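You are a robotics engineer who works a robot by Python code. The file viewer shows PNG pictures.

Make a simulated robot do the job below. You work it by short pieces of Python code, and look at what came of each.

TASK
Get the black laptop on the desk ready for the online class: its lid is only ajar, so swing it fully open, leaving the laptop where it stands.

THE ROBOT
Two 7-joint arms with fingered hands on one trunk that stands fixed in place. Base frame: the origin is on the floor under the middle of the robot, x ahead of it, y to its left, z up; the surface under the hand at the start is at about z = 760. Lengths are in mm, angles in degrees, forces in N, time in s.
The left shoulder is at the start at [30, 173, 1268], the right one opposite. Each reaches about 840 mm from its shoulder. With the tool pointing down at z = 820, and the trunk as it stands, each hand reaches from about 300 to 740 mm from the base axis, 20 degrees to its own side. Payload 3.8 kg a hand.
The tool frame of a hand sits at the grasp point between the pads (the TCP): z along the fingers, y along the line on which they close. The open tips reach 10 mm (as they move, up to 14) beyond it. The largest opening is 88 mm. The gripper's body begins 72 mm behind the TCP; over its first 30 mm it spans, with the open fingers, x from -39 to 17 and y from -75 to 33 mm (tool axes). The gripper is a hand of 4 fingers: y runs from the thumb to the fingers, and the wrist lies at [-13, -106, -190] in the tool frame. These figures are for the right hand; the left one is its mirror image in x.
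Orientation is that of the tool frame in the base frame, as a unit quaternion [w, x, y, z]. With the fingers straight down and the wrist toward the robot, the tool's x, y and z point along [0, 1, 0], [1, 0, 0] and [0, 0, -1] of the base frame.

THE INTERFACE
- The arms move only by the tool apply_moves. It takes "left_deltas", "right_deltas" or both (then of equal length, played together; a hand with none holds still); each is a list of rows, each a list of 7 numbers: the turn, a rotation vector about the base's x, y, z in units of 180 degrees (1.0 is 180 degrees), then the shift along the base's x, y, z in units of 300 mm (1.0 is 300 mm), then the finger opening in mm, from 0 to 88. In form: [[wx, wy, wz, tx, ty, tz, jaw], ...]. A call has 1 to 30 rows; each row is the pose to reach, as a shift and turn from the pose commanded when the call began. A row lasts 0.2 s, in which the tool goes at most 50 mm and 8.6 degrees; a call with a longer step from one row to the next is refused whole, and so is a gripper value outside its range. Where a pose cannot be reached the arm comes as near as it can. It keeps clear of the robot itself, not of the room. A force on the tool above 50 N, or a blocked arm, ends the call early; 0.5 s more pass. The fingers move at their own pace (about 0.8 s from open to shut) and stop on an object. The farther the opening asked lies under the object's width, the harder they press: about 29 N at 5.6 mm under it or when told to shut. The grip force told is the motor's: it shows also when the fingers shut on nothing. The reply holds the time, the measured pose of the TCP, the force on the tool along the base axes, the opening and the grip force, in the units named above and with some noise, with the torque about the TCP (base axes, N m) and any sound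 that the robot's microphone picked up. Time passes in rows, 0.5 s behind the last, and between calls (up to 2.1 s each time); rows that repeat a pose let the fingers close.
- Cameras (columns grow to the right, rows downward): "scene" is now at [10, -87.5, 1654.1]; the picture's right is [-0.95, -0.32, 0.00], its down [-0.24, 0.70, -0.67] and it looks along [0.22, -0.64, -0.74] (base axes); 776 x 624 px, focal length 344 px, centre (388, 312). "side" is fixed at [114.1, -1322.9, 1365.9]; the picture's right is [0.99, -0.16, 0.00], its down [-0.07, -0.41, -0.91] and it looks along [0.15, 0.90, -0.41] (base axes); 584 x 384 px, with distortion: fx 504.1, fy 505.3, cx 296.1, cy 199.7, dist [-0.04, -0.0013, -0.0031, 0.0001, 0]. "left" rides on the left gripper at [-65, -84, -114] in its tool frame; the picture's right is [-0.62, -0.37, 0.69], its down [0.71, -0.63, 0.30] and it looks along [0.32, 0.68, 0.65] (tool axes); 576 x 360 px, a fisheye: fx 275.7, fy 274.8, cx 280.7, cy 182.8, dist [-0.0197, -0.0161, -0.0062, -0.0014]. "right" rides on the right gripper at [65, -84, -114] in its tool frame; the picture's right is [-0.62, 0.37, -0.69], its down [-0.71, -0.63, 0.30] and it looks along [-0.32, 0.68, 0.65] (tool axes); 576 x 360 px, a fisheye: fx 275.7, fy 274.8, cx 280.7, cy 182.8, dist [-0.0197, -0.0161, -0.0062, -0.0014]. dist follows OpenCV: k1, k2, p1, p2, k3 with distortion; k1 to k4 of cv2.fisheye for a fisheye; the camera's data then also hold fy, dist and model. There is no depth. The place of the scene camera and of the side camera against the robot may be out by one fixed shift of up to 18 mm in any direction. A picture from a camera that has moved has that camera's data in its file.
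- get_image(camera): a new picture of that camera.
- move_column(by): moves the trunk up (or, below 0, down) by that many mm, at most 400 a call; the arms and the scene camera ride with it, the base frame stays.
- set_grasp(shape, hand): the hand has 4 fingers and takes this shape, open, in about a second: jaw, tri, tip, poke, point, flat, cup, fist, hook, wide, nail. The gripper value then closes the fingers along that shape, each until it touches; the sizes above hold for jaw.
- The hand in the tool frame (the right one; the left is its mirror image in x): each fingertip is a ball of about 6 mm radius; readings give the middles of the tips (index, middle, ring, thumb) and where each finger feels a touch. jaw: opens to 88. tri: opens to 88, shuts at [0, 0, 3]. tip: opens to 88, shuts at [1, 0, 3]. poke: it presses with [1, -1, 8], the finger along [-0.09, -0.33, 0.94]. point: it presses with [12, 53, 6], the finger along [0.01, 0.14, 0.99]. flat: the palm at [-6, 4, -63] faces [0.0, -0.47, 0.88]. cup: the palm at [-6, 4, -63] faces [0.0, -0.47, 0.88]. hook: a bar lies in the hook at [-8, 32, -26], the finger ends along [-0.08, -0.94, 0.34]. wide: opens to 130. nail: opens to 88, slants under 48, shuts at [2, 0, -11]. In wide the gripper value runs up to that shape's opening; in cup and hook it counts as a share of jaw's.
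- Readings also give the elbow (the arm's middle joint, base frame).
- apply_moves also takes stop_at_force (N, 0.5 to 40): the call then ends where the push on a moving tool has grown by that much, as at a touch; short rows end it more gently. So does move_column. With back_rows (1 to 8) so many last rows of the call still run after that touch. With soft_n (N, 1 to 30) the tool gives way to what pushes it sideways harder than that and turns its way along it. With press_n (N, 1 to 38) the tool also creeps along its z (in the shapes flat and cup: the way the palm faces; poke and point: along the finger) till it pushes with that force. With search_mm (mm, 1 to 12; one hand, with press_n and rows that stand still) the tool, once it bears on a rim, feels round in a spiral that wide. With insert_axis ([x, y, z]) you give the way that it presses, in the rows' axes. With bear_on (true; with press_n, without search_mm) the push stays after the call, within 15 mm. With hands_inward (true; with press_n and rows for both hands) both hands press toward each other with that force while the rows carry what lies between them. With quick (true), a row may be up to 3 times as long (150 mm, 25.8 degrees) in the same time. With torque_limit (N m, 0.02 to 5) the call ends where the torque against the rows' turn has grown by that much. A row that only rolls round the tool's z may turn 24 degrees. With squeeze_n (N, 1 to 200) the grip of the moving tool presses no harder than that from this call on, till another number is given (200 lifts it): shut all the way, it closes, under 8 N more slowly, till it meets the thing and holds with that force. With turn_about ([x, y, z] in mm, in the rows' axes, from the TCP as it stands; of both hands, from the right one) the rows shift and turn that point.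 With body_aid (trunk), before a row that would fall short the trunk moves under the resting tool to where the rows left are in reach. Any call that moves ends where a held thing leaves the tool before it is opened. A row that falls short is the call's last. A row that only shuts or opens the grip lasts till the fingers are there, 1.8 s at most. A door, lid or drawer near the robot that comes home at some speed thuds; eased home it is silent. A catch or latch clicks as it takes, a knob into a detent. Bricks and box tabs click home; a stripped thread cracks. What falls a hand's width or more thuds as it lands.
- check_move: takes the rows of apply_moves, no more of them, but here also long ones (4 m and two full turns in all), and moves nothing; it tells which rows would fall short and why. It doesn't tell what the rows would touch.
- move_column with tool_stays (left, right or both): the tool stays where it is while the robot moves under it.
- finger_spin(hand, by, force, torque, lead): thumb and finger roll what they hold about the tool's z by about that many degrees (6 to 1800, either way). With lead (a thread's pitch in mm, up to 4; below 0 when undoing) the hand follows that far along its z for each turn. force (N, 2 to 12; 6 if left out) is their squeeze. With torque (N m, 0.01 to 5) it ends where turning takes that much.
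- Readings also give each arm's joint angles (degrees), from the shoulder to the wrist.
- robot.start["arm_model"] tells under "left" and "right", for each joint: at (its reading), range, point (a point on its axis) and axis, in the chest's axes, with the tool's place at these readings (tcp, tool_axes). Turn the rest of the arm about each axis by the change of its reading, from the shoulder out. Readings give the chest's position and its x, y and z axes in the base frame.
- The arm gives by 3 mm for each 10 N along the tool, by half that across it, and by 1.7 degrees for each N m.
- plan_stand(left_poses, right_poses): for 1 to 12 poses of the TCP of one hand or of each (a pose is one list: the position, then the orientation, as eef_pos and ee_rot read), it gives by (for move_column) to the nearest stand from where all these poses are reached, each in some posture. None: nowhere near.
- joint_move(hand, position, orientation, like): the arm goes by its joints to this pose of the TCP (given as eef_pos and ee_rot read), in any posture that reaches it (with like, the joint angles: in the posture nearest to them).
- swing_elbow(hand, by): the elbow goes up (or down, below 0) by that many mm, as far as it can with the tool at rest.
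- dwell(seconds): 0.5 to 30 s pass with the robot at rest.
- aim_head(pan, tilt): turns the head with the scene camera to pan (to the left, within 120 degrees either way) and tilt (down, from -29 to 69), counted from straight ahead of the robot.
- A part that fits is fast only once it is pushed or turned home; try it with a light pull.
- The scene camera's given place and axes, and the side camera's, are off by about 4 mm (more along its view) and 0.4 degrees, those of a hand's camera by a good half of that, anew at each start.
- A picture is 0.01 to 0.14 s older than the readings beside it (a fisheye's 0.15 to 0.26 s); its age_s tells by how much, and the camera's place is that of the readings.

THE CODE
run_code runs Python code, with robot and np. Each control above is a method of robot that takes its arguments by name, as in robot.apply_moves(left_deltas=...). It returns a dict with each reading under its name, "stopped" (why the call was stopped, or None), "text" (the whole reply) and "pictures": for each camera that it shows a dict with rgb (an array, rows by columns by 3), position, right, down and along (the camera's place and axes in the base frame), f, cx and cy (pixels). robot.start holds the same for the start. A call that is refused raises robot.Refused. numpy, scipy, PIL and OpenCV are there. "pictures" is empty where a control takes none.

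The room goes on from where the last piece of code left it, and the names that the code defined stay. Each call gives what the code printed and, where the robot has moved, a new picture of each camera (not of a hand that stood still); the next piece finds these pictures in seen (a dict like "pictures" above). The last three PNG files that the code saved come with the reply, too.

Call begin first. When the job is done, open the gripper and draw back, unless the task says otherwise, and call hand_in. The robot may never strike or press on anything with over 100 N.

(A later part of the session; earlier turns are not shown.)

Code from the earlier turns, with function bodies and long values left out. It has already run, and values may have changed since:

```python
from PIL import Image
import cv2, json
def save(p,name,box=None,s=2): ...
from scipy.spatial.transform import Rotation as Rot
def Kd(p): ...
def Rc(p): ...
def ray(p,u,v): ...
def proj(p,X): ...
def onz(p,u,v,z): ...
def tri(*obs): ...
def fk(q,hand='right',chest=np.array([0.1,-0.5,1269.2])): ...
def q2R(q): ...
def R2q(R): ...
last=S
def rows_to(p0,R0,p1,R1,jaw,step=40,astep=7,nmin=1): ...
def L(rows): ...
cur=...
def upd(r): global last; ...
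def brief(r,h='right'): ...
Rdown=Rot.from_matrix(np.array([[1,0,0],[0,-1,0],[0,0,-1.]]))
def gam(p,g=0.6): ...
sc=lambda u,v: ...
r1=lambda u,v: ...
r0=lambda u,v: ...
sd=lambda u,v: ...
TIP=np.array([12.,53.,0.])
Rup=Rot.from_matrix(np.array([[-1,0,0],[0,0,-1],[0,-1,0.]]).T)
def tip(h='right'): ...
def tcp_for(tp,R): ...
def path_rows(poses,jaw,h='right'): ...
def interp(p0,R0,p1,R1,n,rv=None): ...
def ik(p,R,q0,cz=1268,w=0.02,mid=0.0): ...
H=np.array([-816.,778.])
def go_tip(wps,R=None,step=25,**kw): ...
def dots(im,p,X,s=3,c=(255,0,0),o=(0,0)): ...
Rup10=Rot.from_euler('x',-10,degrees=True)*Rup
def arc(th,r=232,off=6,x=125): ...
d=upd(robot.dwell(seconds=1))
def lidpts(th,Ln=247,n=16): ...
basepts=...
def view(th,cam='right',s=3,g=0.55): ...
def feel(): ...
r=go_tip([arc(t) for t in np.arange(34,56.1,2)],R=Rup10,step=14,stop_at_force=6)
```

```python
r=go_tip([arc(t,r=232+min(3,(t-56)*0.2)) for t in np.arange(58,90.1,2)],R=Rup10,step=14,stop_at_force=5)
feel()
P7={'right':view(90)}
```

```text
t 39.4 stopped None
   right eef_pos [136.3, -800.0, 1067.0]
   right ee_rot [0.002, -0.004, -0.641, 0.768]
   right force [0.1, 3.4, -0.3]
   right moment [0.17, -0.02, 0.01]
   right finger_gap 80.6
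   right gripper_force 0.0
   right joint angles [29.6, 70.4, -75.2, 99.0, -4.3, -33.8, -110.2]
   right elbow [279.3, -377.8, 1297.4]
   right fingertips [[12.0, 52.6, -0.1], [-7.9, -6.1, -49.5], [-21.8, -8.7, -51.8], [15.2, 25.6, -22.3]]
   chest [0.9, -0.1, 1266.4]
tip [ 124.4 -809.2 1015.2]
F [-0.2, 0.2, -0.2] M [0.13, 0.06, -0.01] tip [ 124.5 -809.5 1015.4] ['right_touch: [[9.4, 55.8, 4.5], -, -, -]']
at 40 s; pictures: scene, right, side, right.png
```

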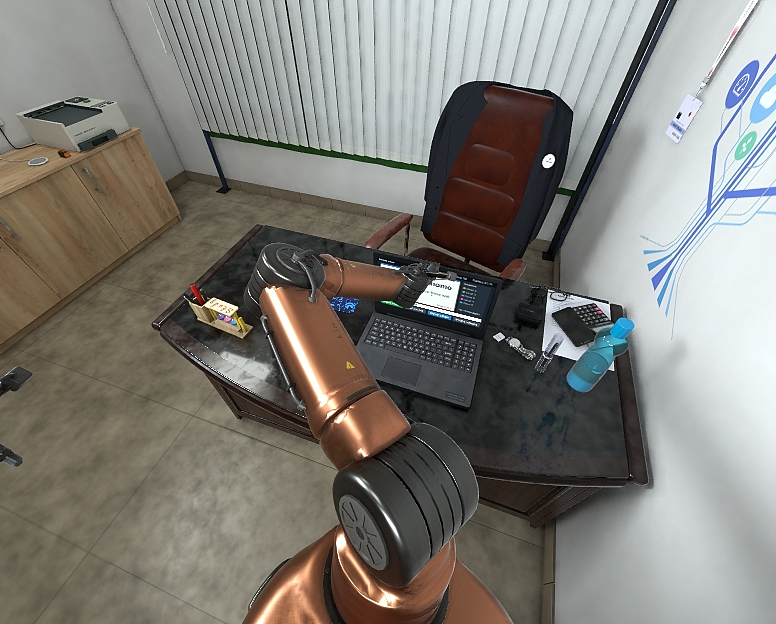

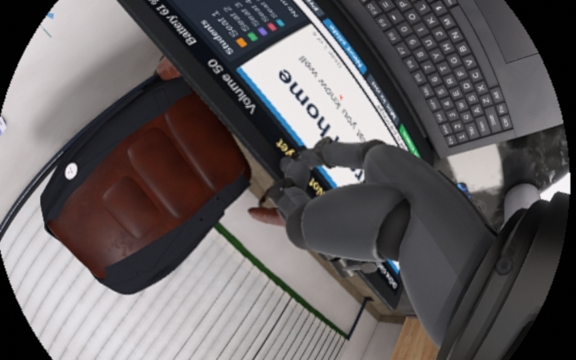

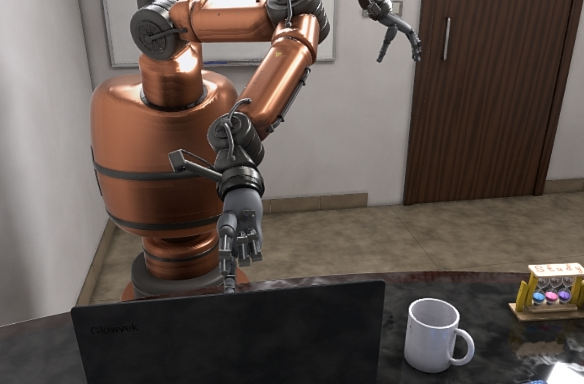

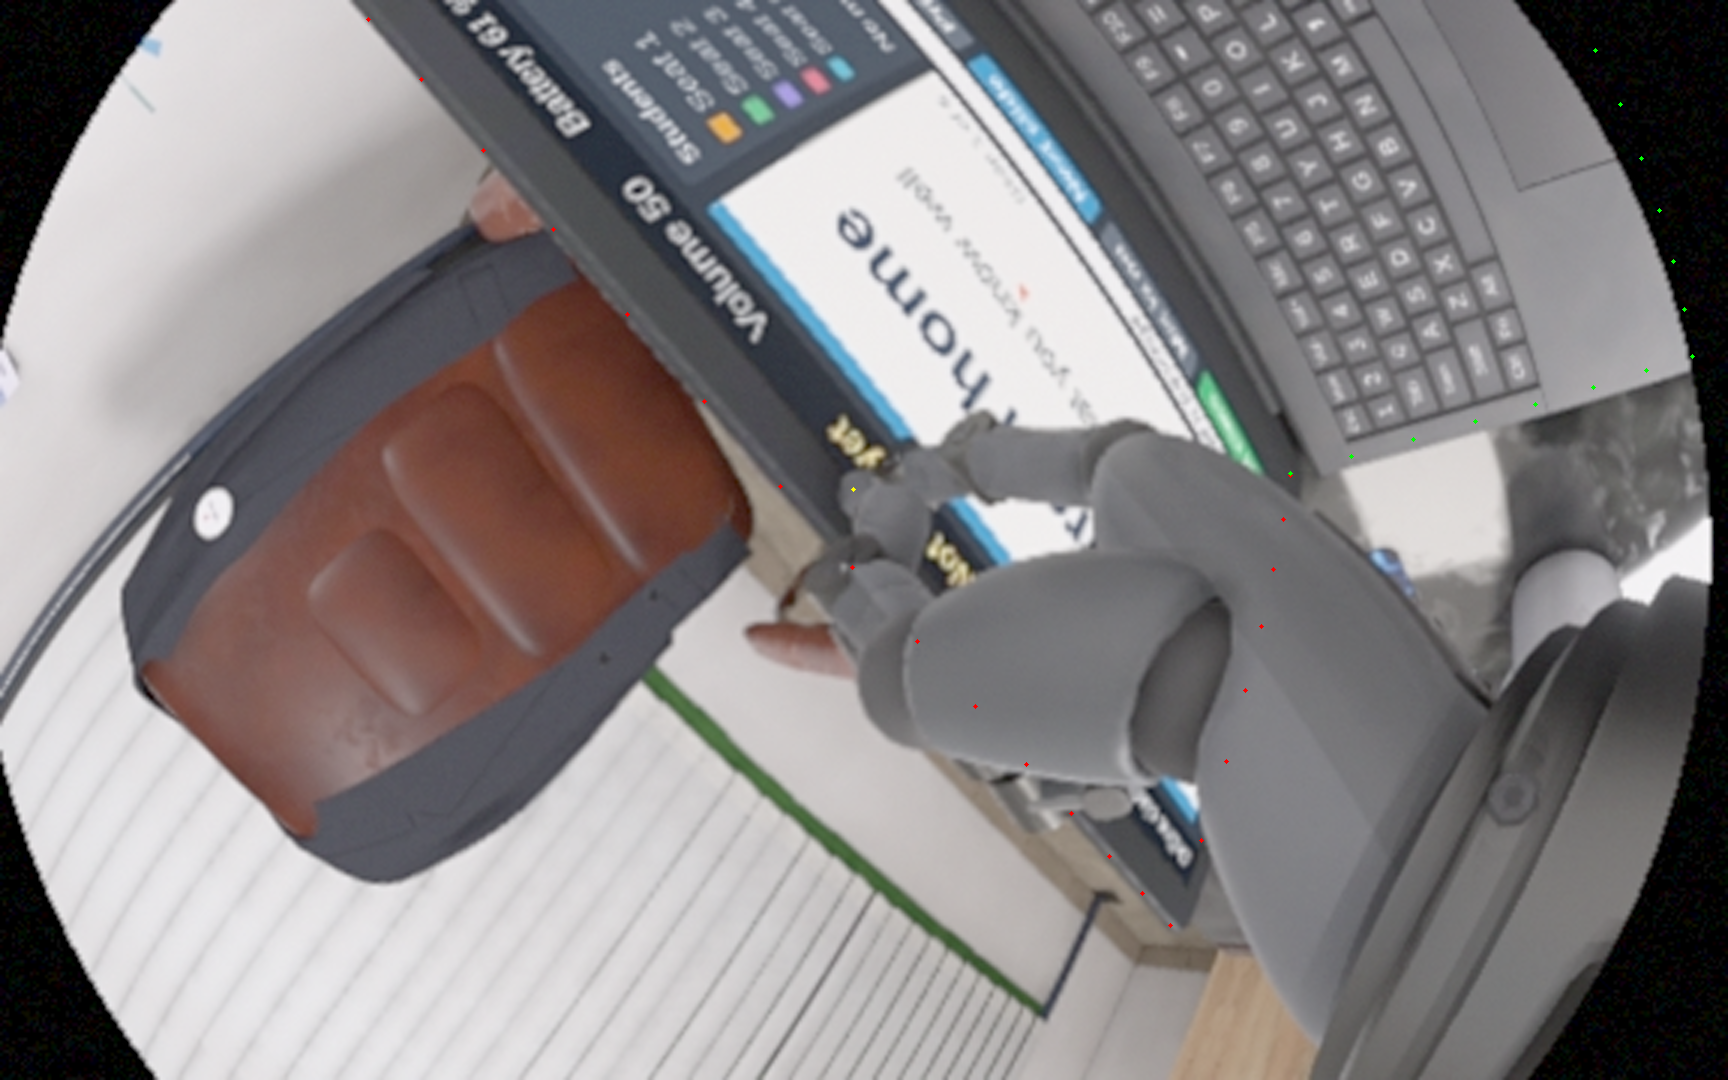

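```python
r=go_tip([[125,-780,1015],[135,-720,1030]],R=Rup10)
def Rpd(phi): return Rot.from_euler('x',-(90-phi),degrees=True)*Rdown
print(Rpd(35).as_matrix())
for cz in (1268,1150,1080):
    q=np.array(last['right_joint angles']); q[6]+=180
    for th in (90,105,120,135,150):
        R_=Rpd(35+(th-90)/3)
        q,e=ik(tcp_for(arc(th,r=238),R_),R_,q,cz,w=0.02,mid=2); print(cz,th,arc(th,r=238),q,round(e,1),fk(q,chest=np.array([0,0,cz]))[2][3])
```

```text
t 42.0 stopped None
   right eef_pos [148.6, -711.7, 1079.4]
   right ee_rot [-0.001, 0.002, -0.645, 0.764]
   right force [-0.1, 0.4, -0.2]
   right moment [0.01, -0.05, 0.0]
   right finger_gap 80.6
   right gripper_force 0.0
   right joint angles [15.5, 70.3, -77.4, 119.2, 0.6, -41.3, -112.6]
   right elbow [317.4, -315.7, 1323.3]
   right fingertips [[10.9, 51.6, 0.6], [-7.9, -6.1, -49.5], [-21.8, -8.7, -51.8], [15.2, 25.6, -22.3]]
   chest [0.4, 0.0, 1267.6]
tip [ 137.6 -721.  1028.7]
[[ 1.   0.   0. ]
 [ 0.  -0.6 -0.8]
 [ 0.   0.8 -0.6]]
1268 90 [ 125. -810. 1016.] [ 40.9  86.6 -64.5  92.1  43.3 -62.4  42.5] 0.0 [ 252.7 -395.8 1190.9]
1268 105 [ 125.  -871.8 1009.4] [ 48.9  81.7 -62.2  78.7  35.2 -52.6  37.4] 0.0 [ 217.3 -430.6 1206.2]
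1268 120 [ 125.  -929.8  987.1] [ 59.2  82.1 -58.6  58.1  32.5 -39.   30.9] 0.0 [ 168.5 -456.5 1192.7]
1268 135 [ 125.  -980.   950.5] [ 78.8  91.4 -46.6  13.5  51.6 -17.7  -3.9] 6.4 [  66.9 -463.3 1127.9]
1268 150 [  125.  -1019.1   902.2] [ 79.9  91.6 -41.4  13.1  46.6 -13.4  -4.1] 57.4 [  63.  -462.2 1124.8]
1150 90 [ 125. -810. 1016.] [ 31.   78.4 -78.1 107.1  30.4 -58.   55. ] 0.0 [ 283.7 -374.7 1138.3]
1150 105 [ 125.  -871.8 1009.4] [ 38.6  73.2 -76.3  93.2  22.2 -48.5  52.3] 0.0 [ 251.6 -409.9 1154.5]
1150 120 [ 125.  -929.8  987.1] [ 48.1  72.1 -72.4  75.5  16.8 -36.9  51. ] 0.0 [ 211.8 -441.7 1147. ]
1150 135 [ 125.  -980.   950.5] [ 60.1  75.1 -67.7  51.9  14.1 -22.6  50.2] 0.0 [ 158.3 -469.1 1116.4]
1150 150 [  125.  -1019.1   902.2] [ 77.4  85.9 -81.2  13.3  23.2  -0.7  57.3] 13.9 [  66.  -481.6 1056.4]
1080 90 [ 125. -810. 1016.] [ 26.3  71.7 -85.7 112.1  20.4 -55.9  59. ] 0.0 [ 289.2 -364.6 1115.8]
1080 105 [ 125.  -871.8 1009.4] [ 33.9  66.5 -82.8  97.6  12.4 -46.1  57.5] 0.0 [ 257.2 -399.1 1130.3]
1080 120 [ 125.  -929.8  987.1] [ 43.7  65.1 -77.4  80.3   6.1 -35.1  58.3] 0.0 [ 219.5 -432.9 1122.7]
1080 135 [ 125.  -980.   950.5] [ 55.7  66.8 -69.8  59.3  -0.5 -22.6  60.9] 0.0 [ 172.  -464.3 1097. ]
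1080 150 [  125.  -1019.1   902.2] [ 74.9  72.8 -47.5  23.7 -12.2  -2.6  57. ] 0.1 [  86.6 -490.2 1041.7]
at 42 s; pictures: scene, right, side
```

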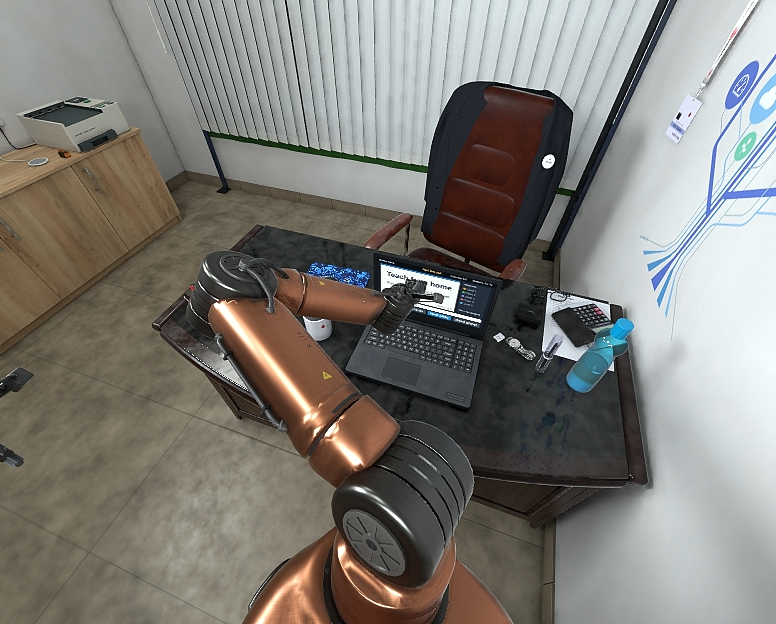

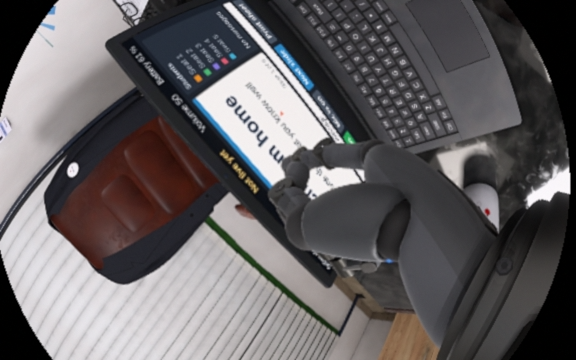

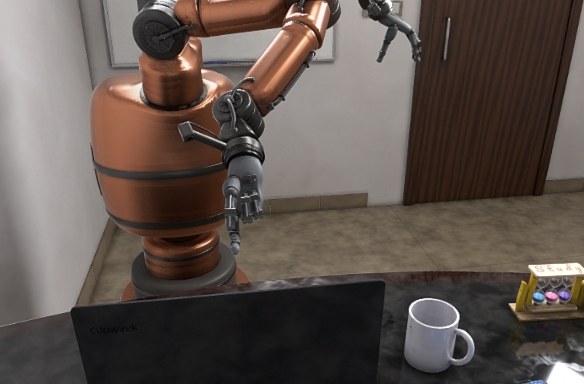

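```python
rv=(Rpd(35)*Rup10.inv()).as_rotvec(); ax=rv/np.linalg.norm(rv)
if ax[1]>0: ax=-ax
print(ax,np.degrees(np.linalg.norm(rv)))
Rh=Rot.from_rotvec(ax*np.pi/2)*Rup10
p,Rr=cur['right']; tp=p+Rr.apply(TIP)
poses=[(tcp_for(t,RR),RR) for t,RR in interp(tp,Rr,np.array([135,-725,1045.]),Rh,13)+interp(np.array([135,-725,1045.]),Rh,np.array([130,-735,1050.]),Rpd(35),13)]
for pp,RR in poses[::4]: print(pp,'cam',pp+RR.apply([65,-84,-114]),'wrist',pp+RR.apply([-13,-106,-190]))
rows=path_rows(poses,88)
c=robot.check_move(right_deltas=rows)['text']; print(c)
if c.startswith('every row'):
    r=upd(robot.apply_moves(right_deltas=rows)); brief(r); print(tip())
    r=upd(robot.move_column(by=-170,tool_stays='right')); brief(r); print(tip(),r['left_eef_pos'])
```

```text
[ 0.  -1.  -0.2] 179.99999999999997
[ 142.5 -712.3 1081.8] cam [  73.4 -584.3 1137.7] wrist [ 151.6 -507.4 1155.7]
[ 118.  -712.9 1084.5] cam [  44.7 -577.1 1105.9] wrist [ 113.7 -508.3 1159.3]
[  97.7 -711.2 1076.5] cam [  37.1 -568.1 1065.7] wrist [  81.  -505.4 1146.2]
[  86.  -707.8 1061.1] cam [  52.1 -559.5 1027.4] wrist [  60.8 -499.6 1120.6]
[  84.5 -705.7 1039.1] cam [  84.6 -555.6  997.2] wrist [  56.2 -494.6 1085.7]
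[  94.2 -704.1 1019.8] cam [ 128.4 -555.9  986.2] wrist [  69.2 -490.2 1053.5]
[ 112.6 -704.2 1008. ] cam [ 173.  -561.   997.1] wrist [  96.6 -488.2 1031.8]
every row is in reach
right fingertips at the last pose, as now bent (base frame): [[128.0, -735.0, 1051.0], [109.0, -661.0, 1032.0], [96.0, -657.0, 1031.0], [132.0, -702.0, 1042.0]]
t 47.8 stopped None
   right eef_pos [116.7, -705.1, 1010.0]
   right ee_rot [0.459, 0.888, 0.001, 0.0]
   right force [0.5, -0.7, 0.0]
   right moment [0.02, 0.03, 0.02]
   right finger_gap 80.6
   right gripper_force 0.0
   right joint angles [70.7, 52.8, -9.7, 113.6, 15.3, -96.4, 4.1]
   right elbow [117.4, -478.9, 1332.0]
   right fingertips [[10.9, 51.6, 0.6], [-7.9, -6.1, -49.5], [-21.8, -8.7, -51.8], [15.2, 25.6, -22.3]]
   chest [1.0, 0.0, 1265.2]
[ 127.7 -735.4 1051.7]
t 50.9 stopped None
   right eef_pos [117.8, -705.1, 1010.3]
   right ee_rot [0.459, 0.888, 0.001, -0.001]
   right force [0.9, 1.1, 0.3]
   right moment [0.0, 0.0, 0.0]
   right finger_gap 80.6
   right gripper_force 0.0
   right joint angles [67.4, 21.2, -10.7, 129.3, 13.2, -81.9, -3.1]
   right elbow [80.2, -404.2, 1320.2]
   right fingertips [[10.9, 51.6, 0.6], [-7.9, -6.1, -49.5], [-21.8, -8.7, -51.8], [15.2, 25.6, -22.3]]
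   chest [0.0, 0.6, 1097.3]
[ 128.8 -735.4 1052. ] [590.5, -67.6, 1000.0]
at 51 s; pictures: scene, right, left, side
```

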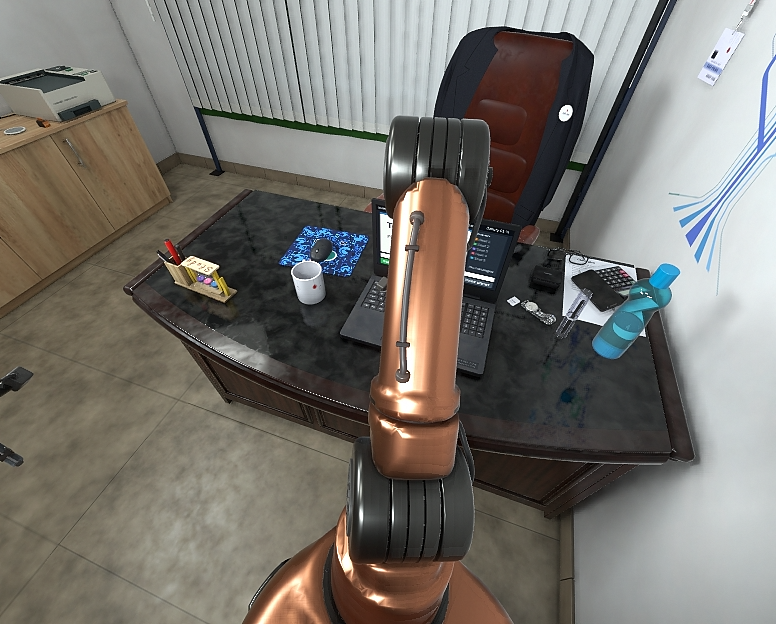

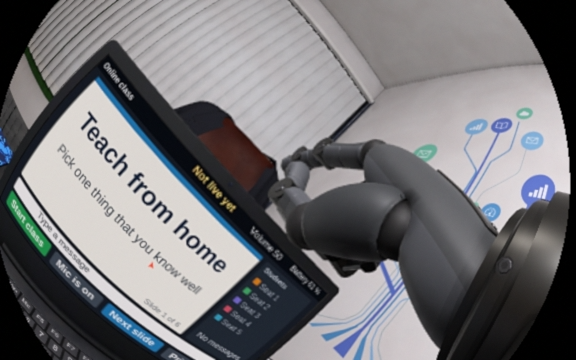

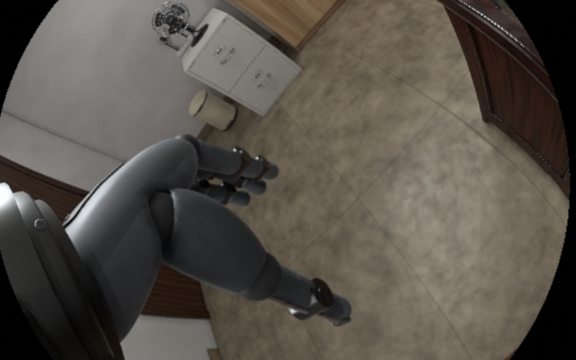

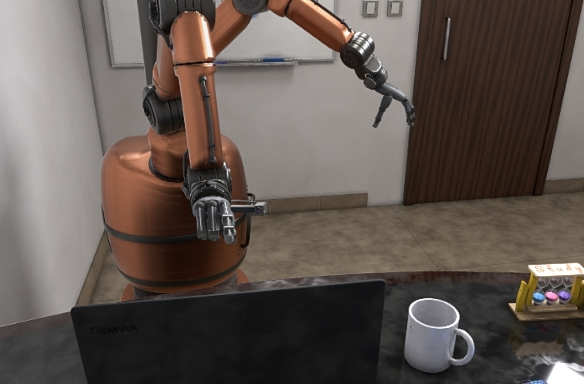

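```python
P8=dict(seen)
TIP=np.array([11.5,52.3,0.3])
r=go_tip([[125,-770,1020],arc(86,r=238)],R=Rpd(35),step=20)
feel()
P9={'right':view(90,g=0.7)}
```

```text
t 52.3 stopped None
   right eef_pos [111.2, -763.2, 972.3]
   right ee_rot [0.459, 0.888, 0.0, -0.002]
   right force [0.2, -0.2, 0.1]
   right moment [0.01, 0.01, 0.0]
   right finger_gap 80.6
   right gripper_force 0.0
   right joint angles [70.1, 31.4, -12.0, 115.1, 11.5, -77.3, -0.5]
   right elbow [89.5, -436.2, 1275.9]
   right fingertips [[10.9, 51.6, 0.6], [-7.9, -6.1, -49.5], [-21.8, -8.7, -51.8], [15.2, 25.6, -22.3]]
   chest [0.1, 0.6, 1097.3]
tip [ 122.2 -793.6 1014. ]
F [0.3, -0.4, 0.0] M [0.01, -0.03, -0.02] tip [ 122.5 -793.5 1014. ] []
at 53 s; pictures: scene, right, side, right.png
```

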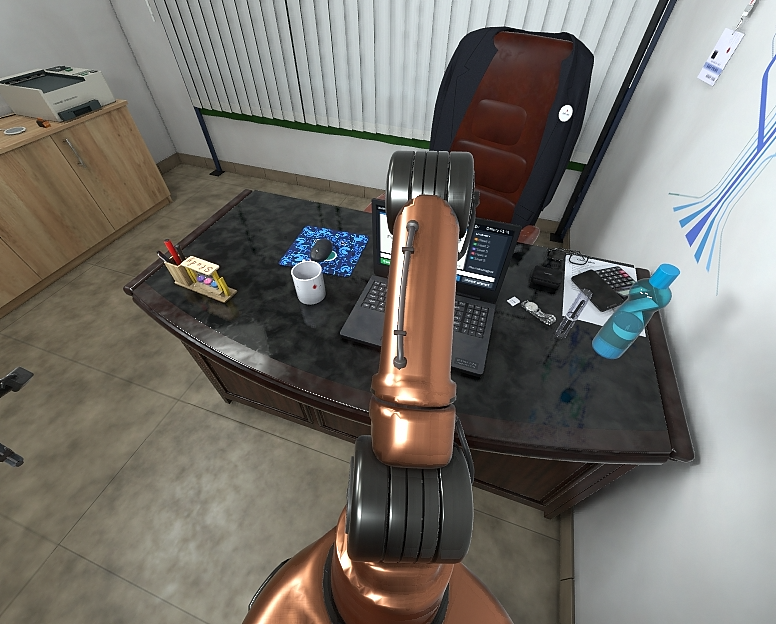

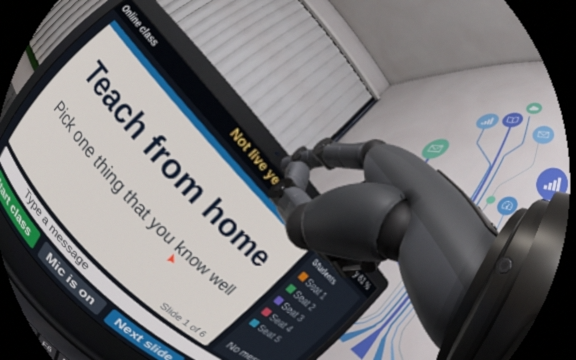

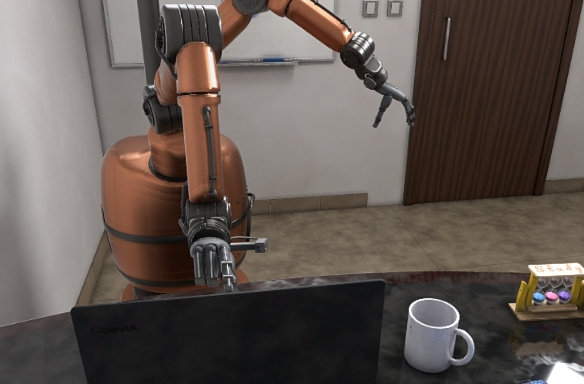

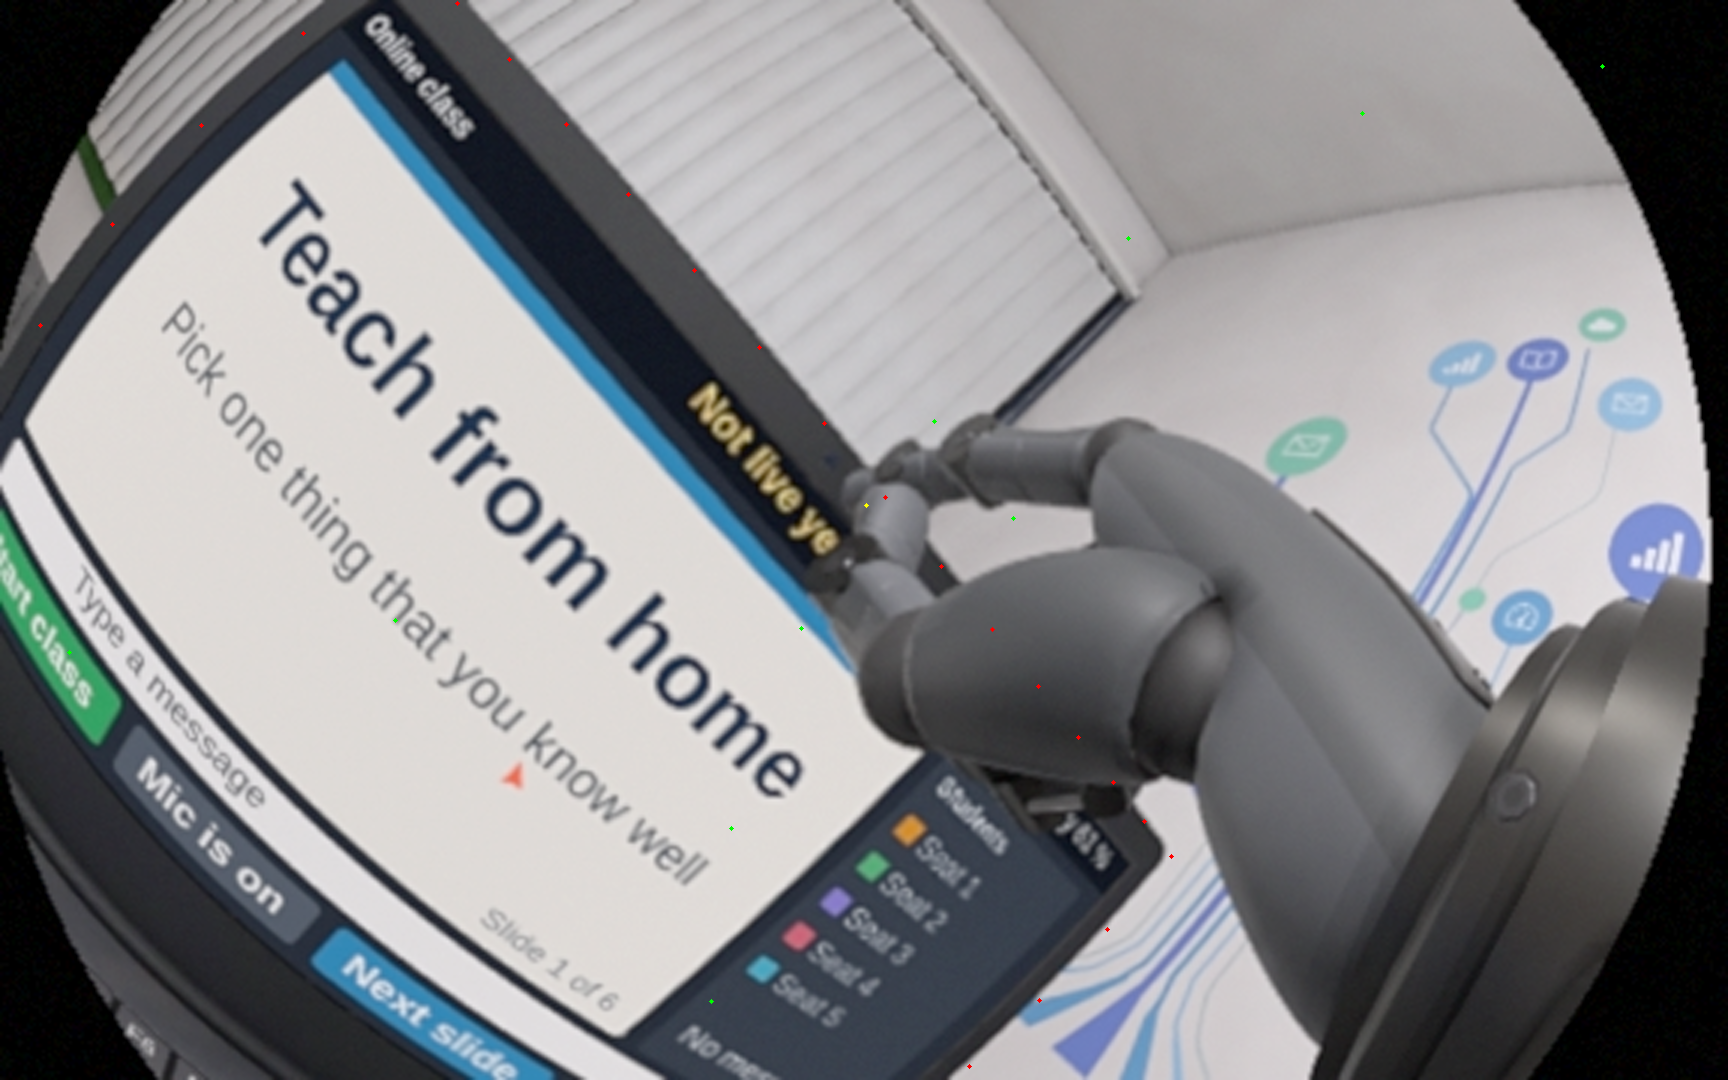

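```python
def push(ths,r_=237,lim=6):
    poses=[]
    for t in ths:
        R_=Rpd(35+max(0,t-90)/3); poses.append((tcp_for(arc(t,r=r_),R_),R_))
    rows=path_rows(poses,88)
    c=robot.check_move(right_deltas=rows)['text']
    if not c.startswith('every row'): print(c); return None
    r=upd(robot.apply_moves(right_deltas=rows,stop_at_force=lim))
    tp=tip(); dy,dz=tp[1]-H[0],tp[2]-H[1]; rr=np.hypot(dy,dz); th=np.degrees(np.arctan2(dz,dy))+np.degrees(6/rr)
    F=np.array(r['right_force']); t=np.radians(th)
    Fn=F[1]*np.sin(t)-F[2]*np.cos(t); Fr=F[1]*np.cos(t)+F[2]*np.sin(t)
    print('th %.1f r %.1f Fn %.1f Fr %.1f'%(th,rr,Fn,Fr),F,r['right_moment'],r['stopped'],[l for l in r['text'].split('\n') if 'touch' in l or 'sound' in l])
    return r,Fn,th
for a0 in (86,92,98,104):
    o=push(np.arange(a0+1.5,a0+6.1,1.5),lim=6 if a0==86 else 5)
    if o is None or o[0]['stopped'] or o[1]>6: break
P10={'right':view(o[2],g=0.7)}
```

```text
th 91.6 r 235.0 Fn 3.6 Fr -0.6 [-1.   3.6 -0.5] [-0.09, -0.02, 0.02] None ['right_touch: [[8.1, 56.6, 4.5], -, -, -]']
th 97.9 r 238.7 Fn 1.7 Fr -0.9 [ 0.4  1.8 -0.7] [-0.08, 0.0, 0.04] None ['right_touch: [[7.6, 59.9, 3.0], -, -, -]']
th 103.8 r 240.3 Fn 2.1 Fr 0.0 [-0.5  2.   0.5] [-0.11, -0.03, -0.01] None ['right_touch: [[8.6, 58.4, 3.6], -, -, -]']
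th 110.6 r 235.5 Fn 1.5 Fr 0.2 [0.7 1.3 0.7] [-0.08, 0.03, 0.01] None ['right_touch: [[9.2, 58.6, 3.6], -, -, -]']
at 59 s; pictures: scene, right, side, right.png
```

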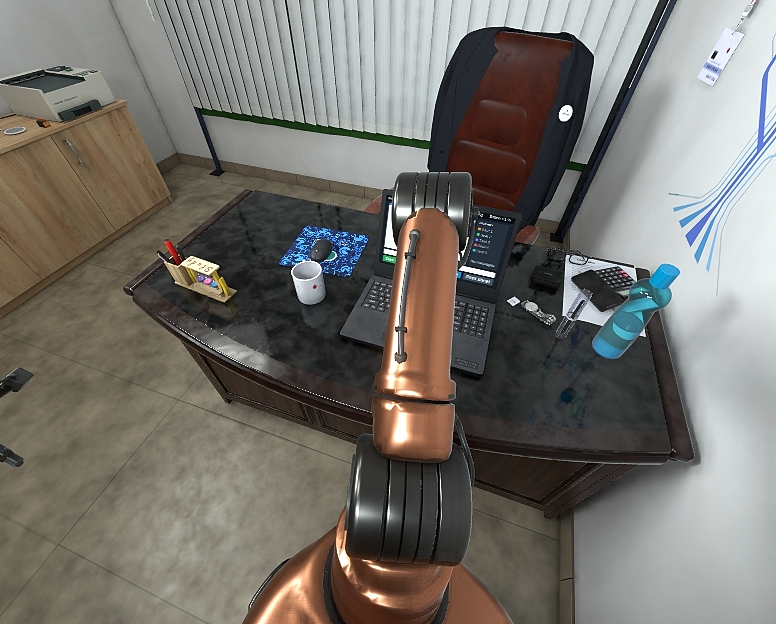

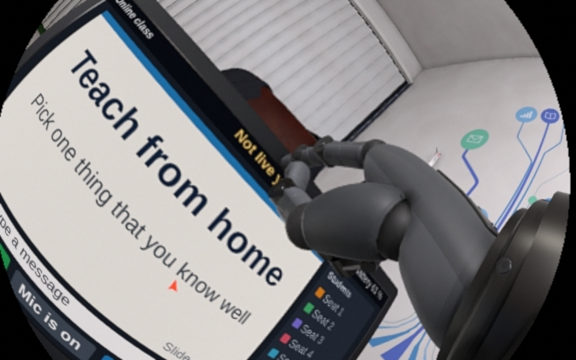

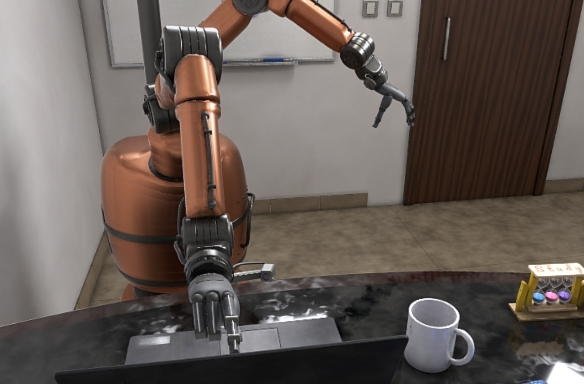

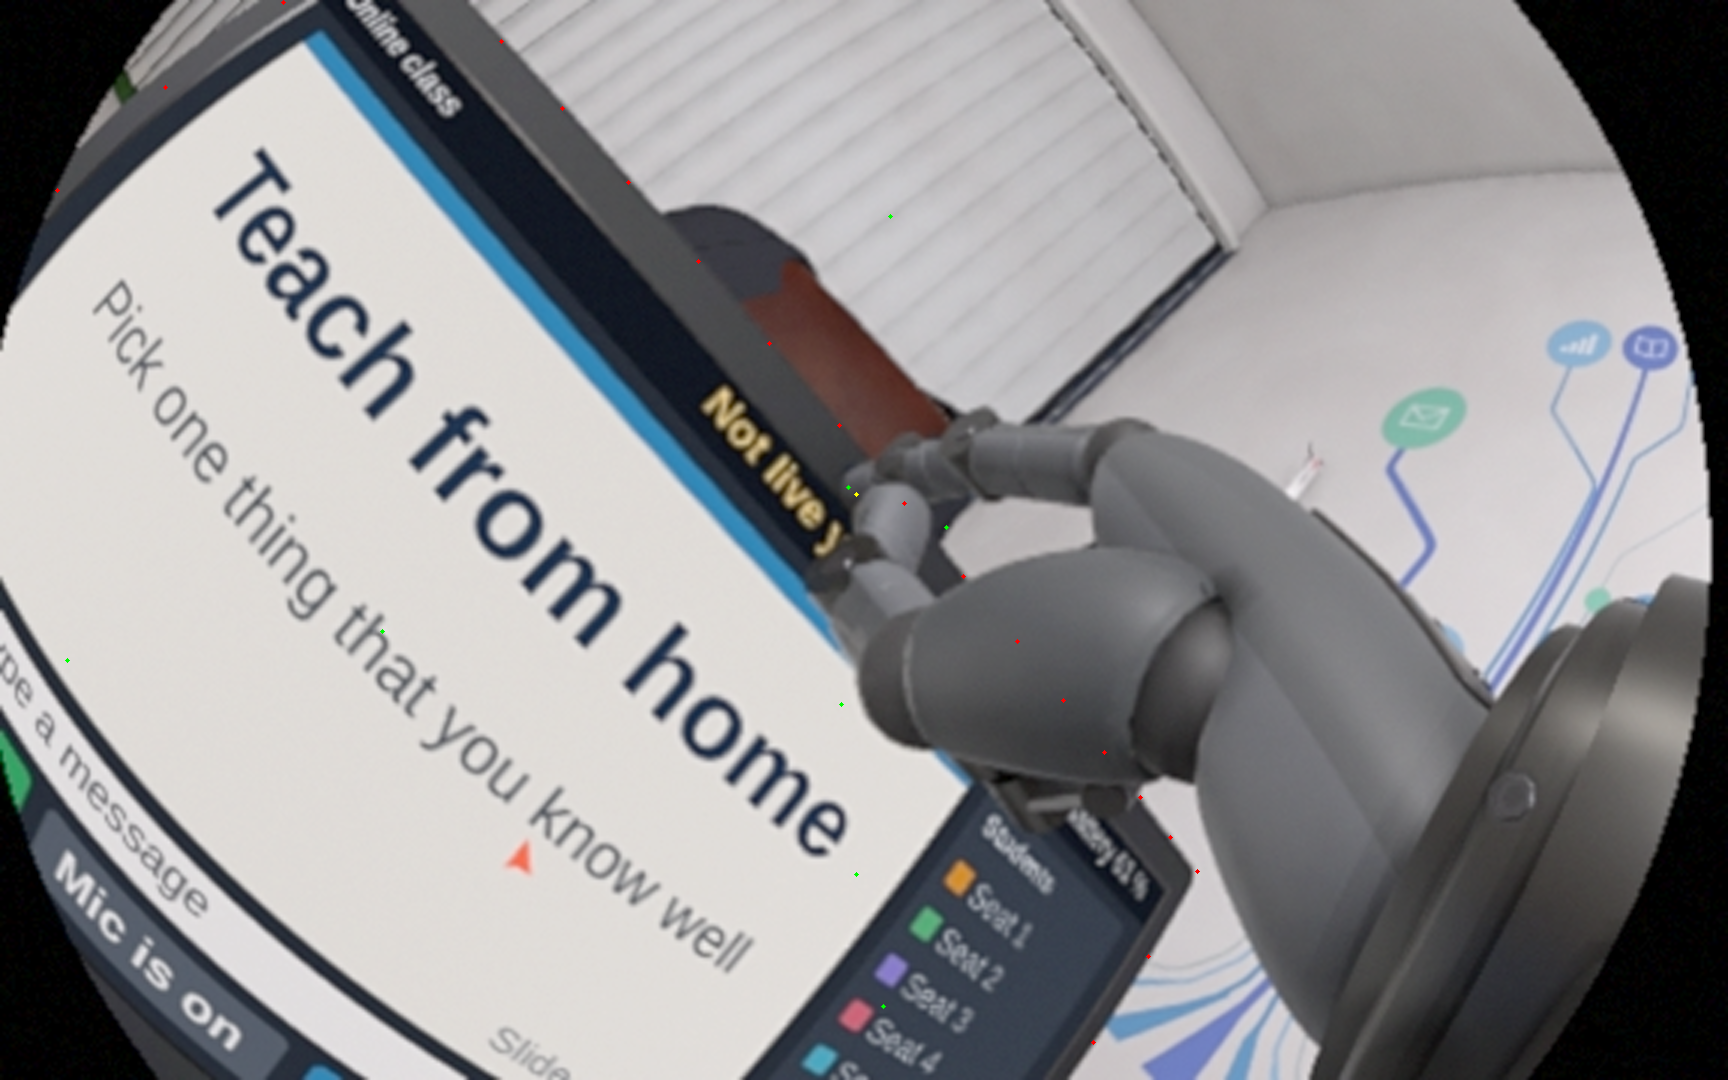

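```python
side_ref=seen['side']; scene_ref=seen['scene']
a0=110
while a0<131:
    o=push([a0+1,a0+2,a0+3],lim=3); a0+=3
    if o is None or o[0]['stopped'] or o[1]>3.8: break
feel()
P11={'right':view(o[2],g=0.7)}
```

```text
th 112.4 r 236.8 Fn 1.4 Fr -0.8 [ 0.4  1.6 -0.2] [-0.1, 0.01, 0.02] None ['right_touch: [[7.6, 56.4, 3.9], -, -, -]']
th 116.0 r 239.2 Fn 1.5 Fr -0.1 [-0.2  1.4  0.6] [-0.06, 0.02, 0.01] None ['right_touch: [[9.8, 59.4, 5.0], -, -, -]']
th 119.0 r 239.7 Fn 0.4 Fr 0.9 [-0.3 -0.1  1. ] [-0.06, 0.01, 0.04] None ['right_touch: [[9.0, 58.1, 3.9], -, -, -]']
th 121.7 r 234.9 Fn 1.9 Fr -0.2 [-0.5  1.7  0.8] [-0.05, -0.01, -0.03] None ['right_touch: [[8.8, 55.7, 4.5], -, -, -]']
th 125.4 r 237.0 Fn -0.9 Fr -0.4 [ 0.3 -0.5 -0.8] [-0.05, -0.01, 0.01] None ['right_touch: [[10.3, 54.5, 4.4], -, -, -]']
th 127.7 r 237.0 Fn 2.3 Fr -0.5 [-0.6  2.1  1. ] [-0.11, -0.01, -0.03] None ['right_touch: [[10.9, 56.2, 3.8], -, -, -]']
th 130.8 r 237.2 Fn 0.5 Fr 0.2 [0.5 0.2 0.5] [-0.05, -0.01, 0.01] None ['right_touch: [[11.4, 56.5, 3.7], -, -, -]']
F [-0.4, 1.4, 0.5] M [-0.05, 0.01, 0.03] tip [ 125.7 -965.6  958.9] ['right_touch: [[11.0, 53.0, 4.6], -, -, -]']
at 68 s; pictures: scene, right, side, right.png
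```

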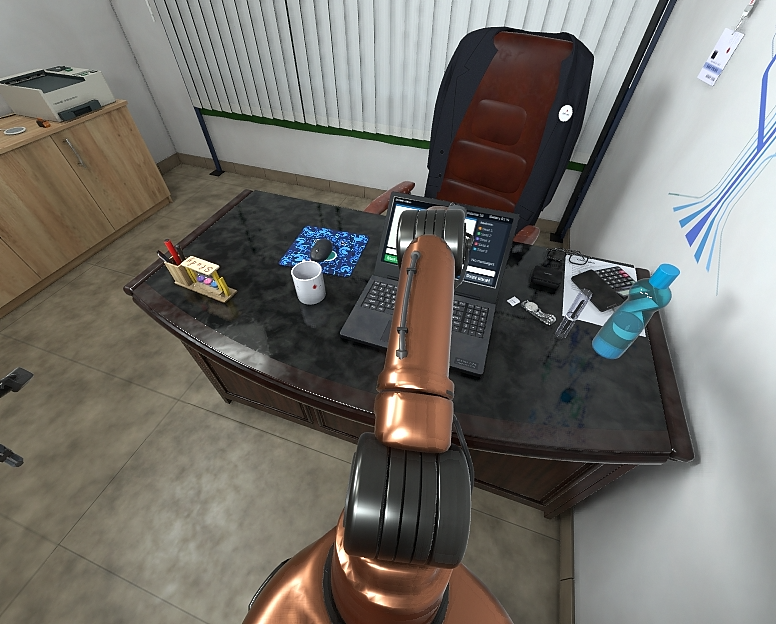

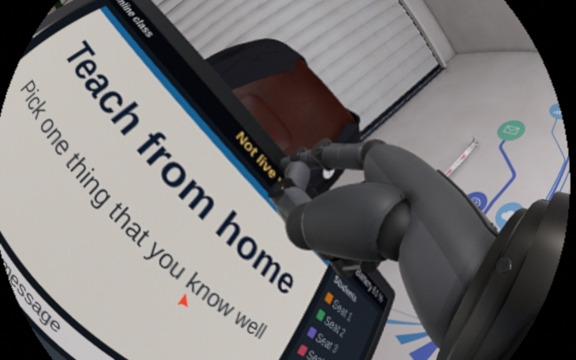

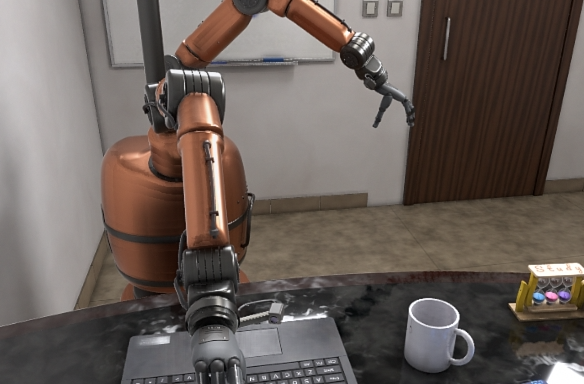

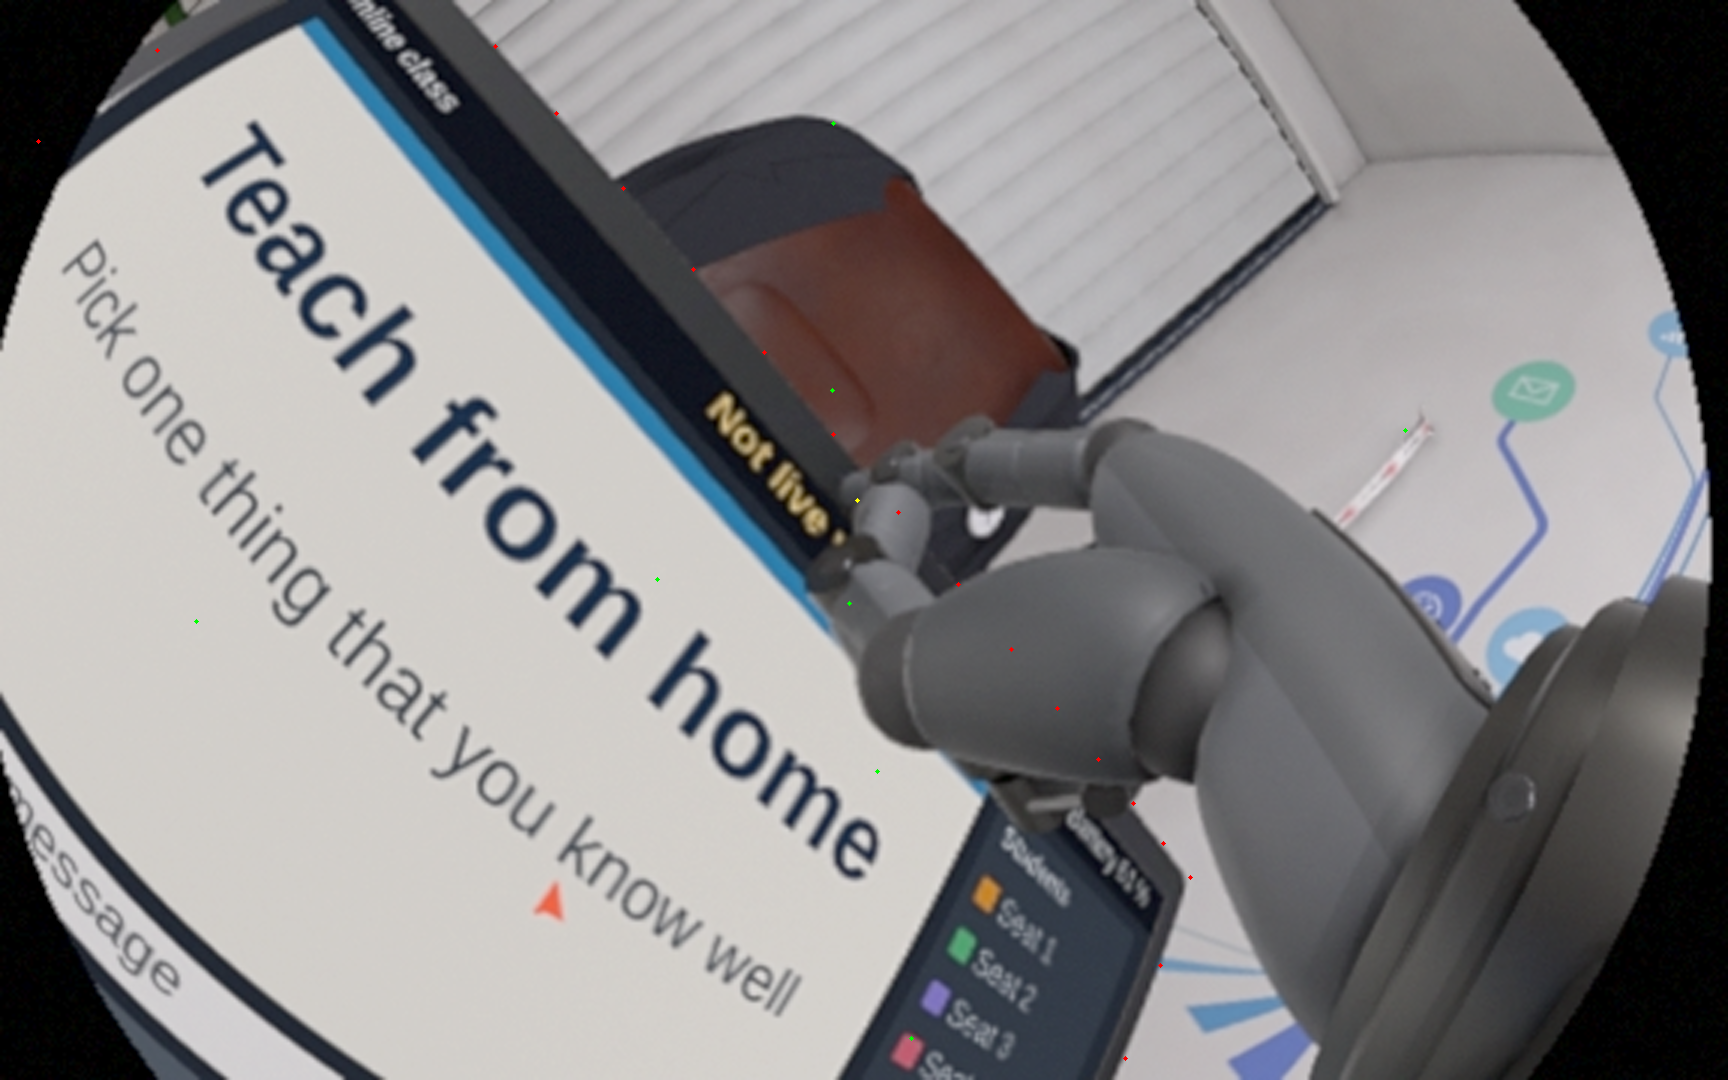

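```python
def gray(p): return cv2.cvtColor(p['rgb'],cv2.COLOR_RGB2GRAY).astype(np.float32)
def shift(ref,p,box,m=10):
    x0,y0,x1,y1=box; T=gray(ref)[y0:y1,x0:x1]; I=gray(p)[y0-m:y1+m,x0-m:x1+m]
    c=cv2.matchTemplate(I,T,cv2.TM_CCOEFF_NORMED); _,mx,_,(u,v)=cv2.minMaxLoc(c)
    def sub(a,b,cc): return 0.5*(a-cc)/(a-2*b+cc)
    du=sub(c[v,u-1],c[v,u],c[v,u+1]) if 0<u<2*m else 0; dv=sub(c[v-1,u],c[v,u],c[v+1,u]) if 0<v<2*m else 0
    return round(float(u-m+du),2),round(float(v-m+dv),2),round(mx,2)
side_ref2=seen['side']
BOX=(126,332,176,352)
print('vs 110',shift(side_ref,side_ref2,BOX))
a0=131
while a0<145:
    o=push([a0+1,a0+2],lim=3); a0+=2
    if o is None: break
    sh=shift(side_ref2,robot.get_image(camera='side')['pictures']['side'],BOX); print('   base shift px',sh)
    if o[0]['stopped'] or o[1]>3.5 or abs(sh[1])>0.8: break
feel()
```

```text
vs 110 (0.02, 0.01, 1.0)
th 133.1 r 239.0 Fn 0.4 Fr -0.1 [0.8 0.3 0.2] [-0.02, 0.01, -0.02] None ['right_touch: [[12.1, 53.5, 5.6], -, -, -]']
   base shift px (-0.01, -0.0, 1.0)
th 134.3 r 237.4 Fn 0.8 Fr 0.8 [-0.5  0.   1.1] [-0.03, -0.02, -0.03] None ['right_touch: [[11.4, 53.4, 4.2], -, -, -]']
   base shift px (-0.01, 0.0, 1.0)
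th 135.5 r 237.6 Fn 3.5 Fr -0.9 [-0.6  3.1  1.9] [-0.14, -0.05, 0.03] stopped in row 2 (right hand): the force on the tool changed by as much as was asked; the commanded pose now lies on the row's line, as far along as the tool got ['right_touch: [[12.8, 55.1, 4.9], -, -, -]']
   base shift px (-0.02, 0.0, 1.0)
F [0.0, 1.1, 0.9] M [-0.09, 0.0, 0.05] tip [ 127.  -982.4  948.1] ['right_touch: [[12.5, 54.7, 3.9], -, -, -]']
at 72 s; pictures: scene, right, side
```

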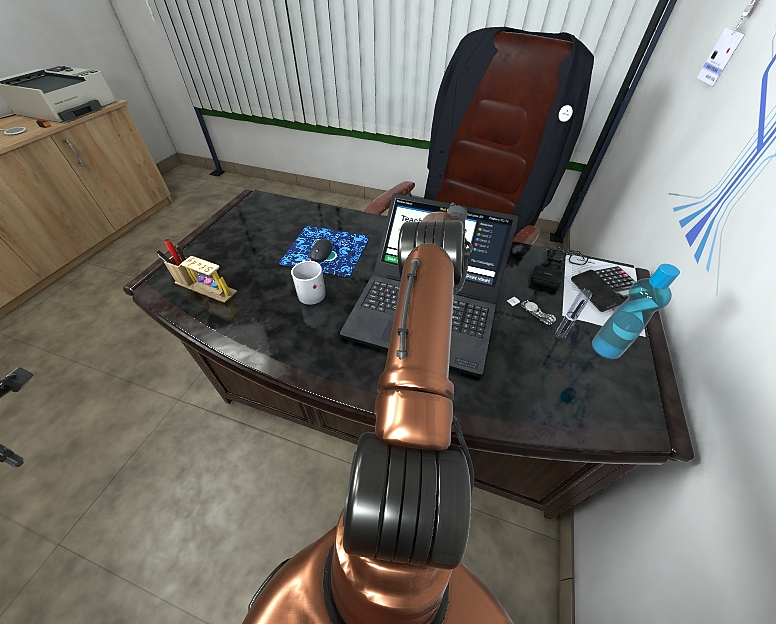

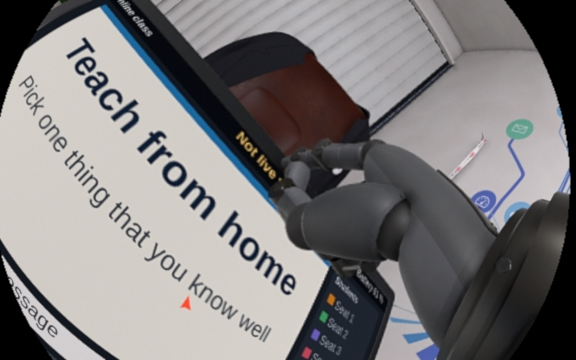

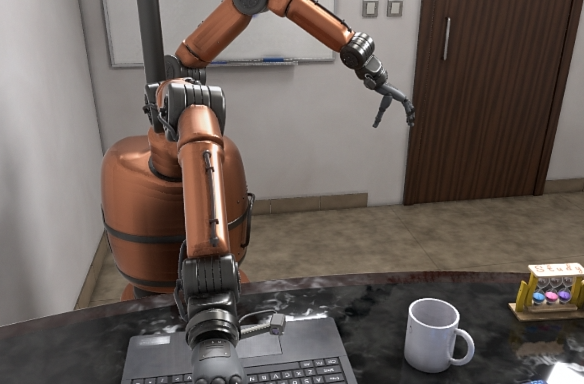

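```python
for t in (136.2,136.7,137.2):
    o=push([t],lim=4)
    d=feel()
    sh=shift(side_ref2,robot.get_image(camera='side')['pictures']['side'],BOX); print('   base shift px',sh)
    if np.linalg.norm(d['right_force'])>4.5 or abs(sh[1])>0.5: break
```

```text
th 135.5 r 240.2 Fn 3.0 Fr -0.9 [1.  2.7 1.5] [-0.15, -0.02, 0.07] None ['right_touch: [[11.9, 58.4, 3.4], -, -, -]']
F [1.3, 2.2, 2.0] M [-0.2, 0.04, 0.09] tip [ 126.2 -982.8  949.5] ['right_touch: [[12.7, 56.5, 4.1], -, -, -]']
   base shift px (-0.01, -0.0, 1.0)
th 136.7 r 239.3 Fn 4.9 Fr -0.2 [2.1 3.5 3.4] [-0.26, 0.03, 0.14] None ['right_touch: [[12.1, 56.2, 3.9], -, -, -]']
F [2.3, 3.1, 2.8] M [-0.24, 0.01, 0.16] tip [ 123.6 -985.8  946.8] ['right_touch: [[12.9, 56.7, 4.5], -, -, -]']
   base shift px (-0.16, -1.15, 0.98)
at 76 s; pictures: scene, right, side
```

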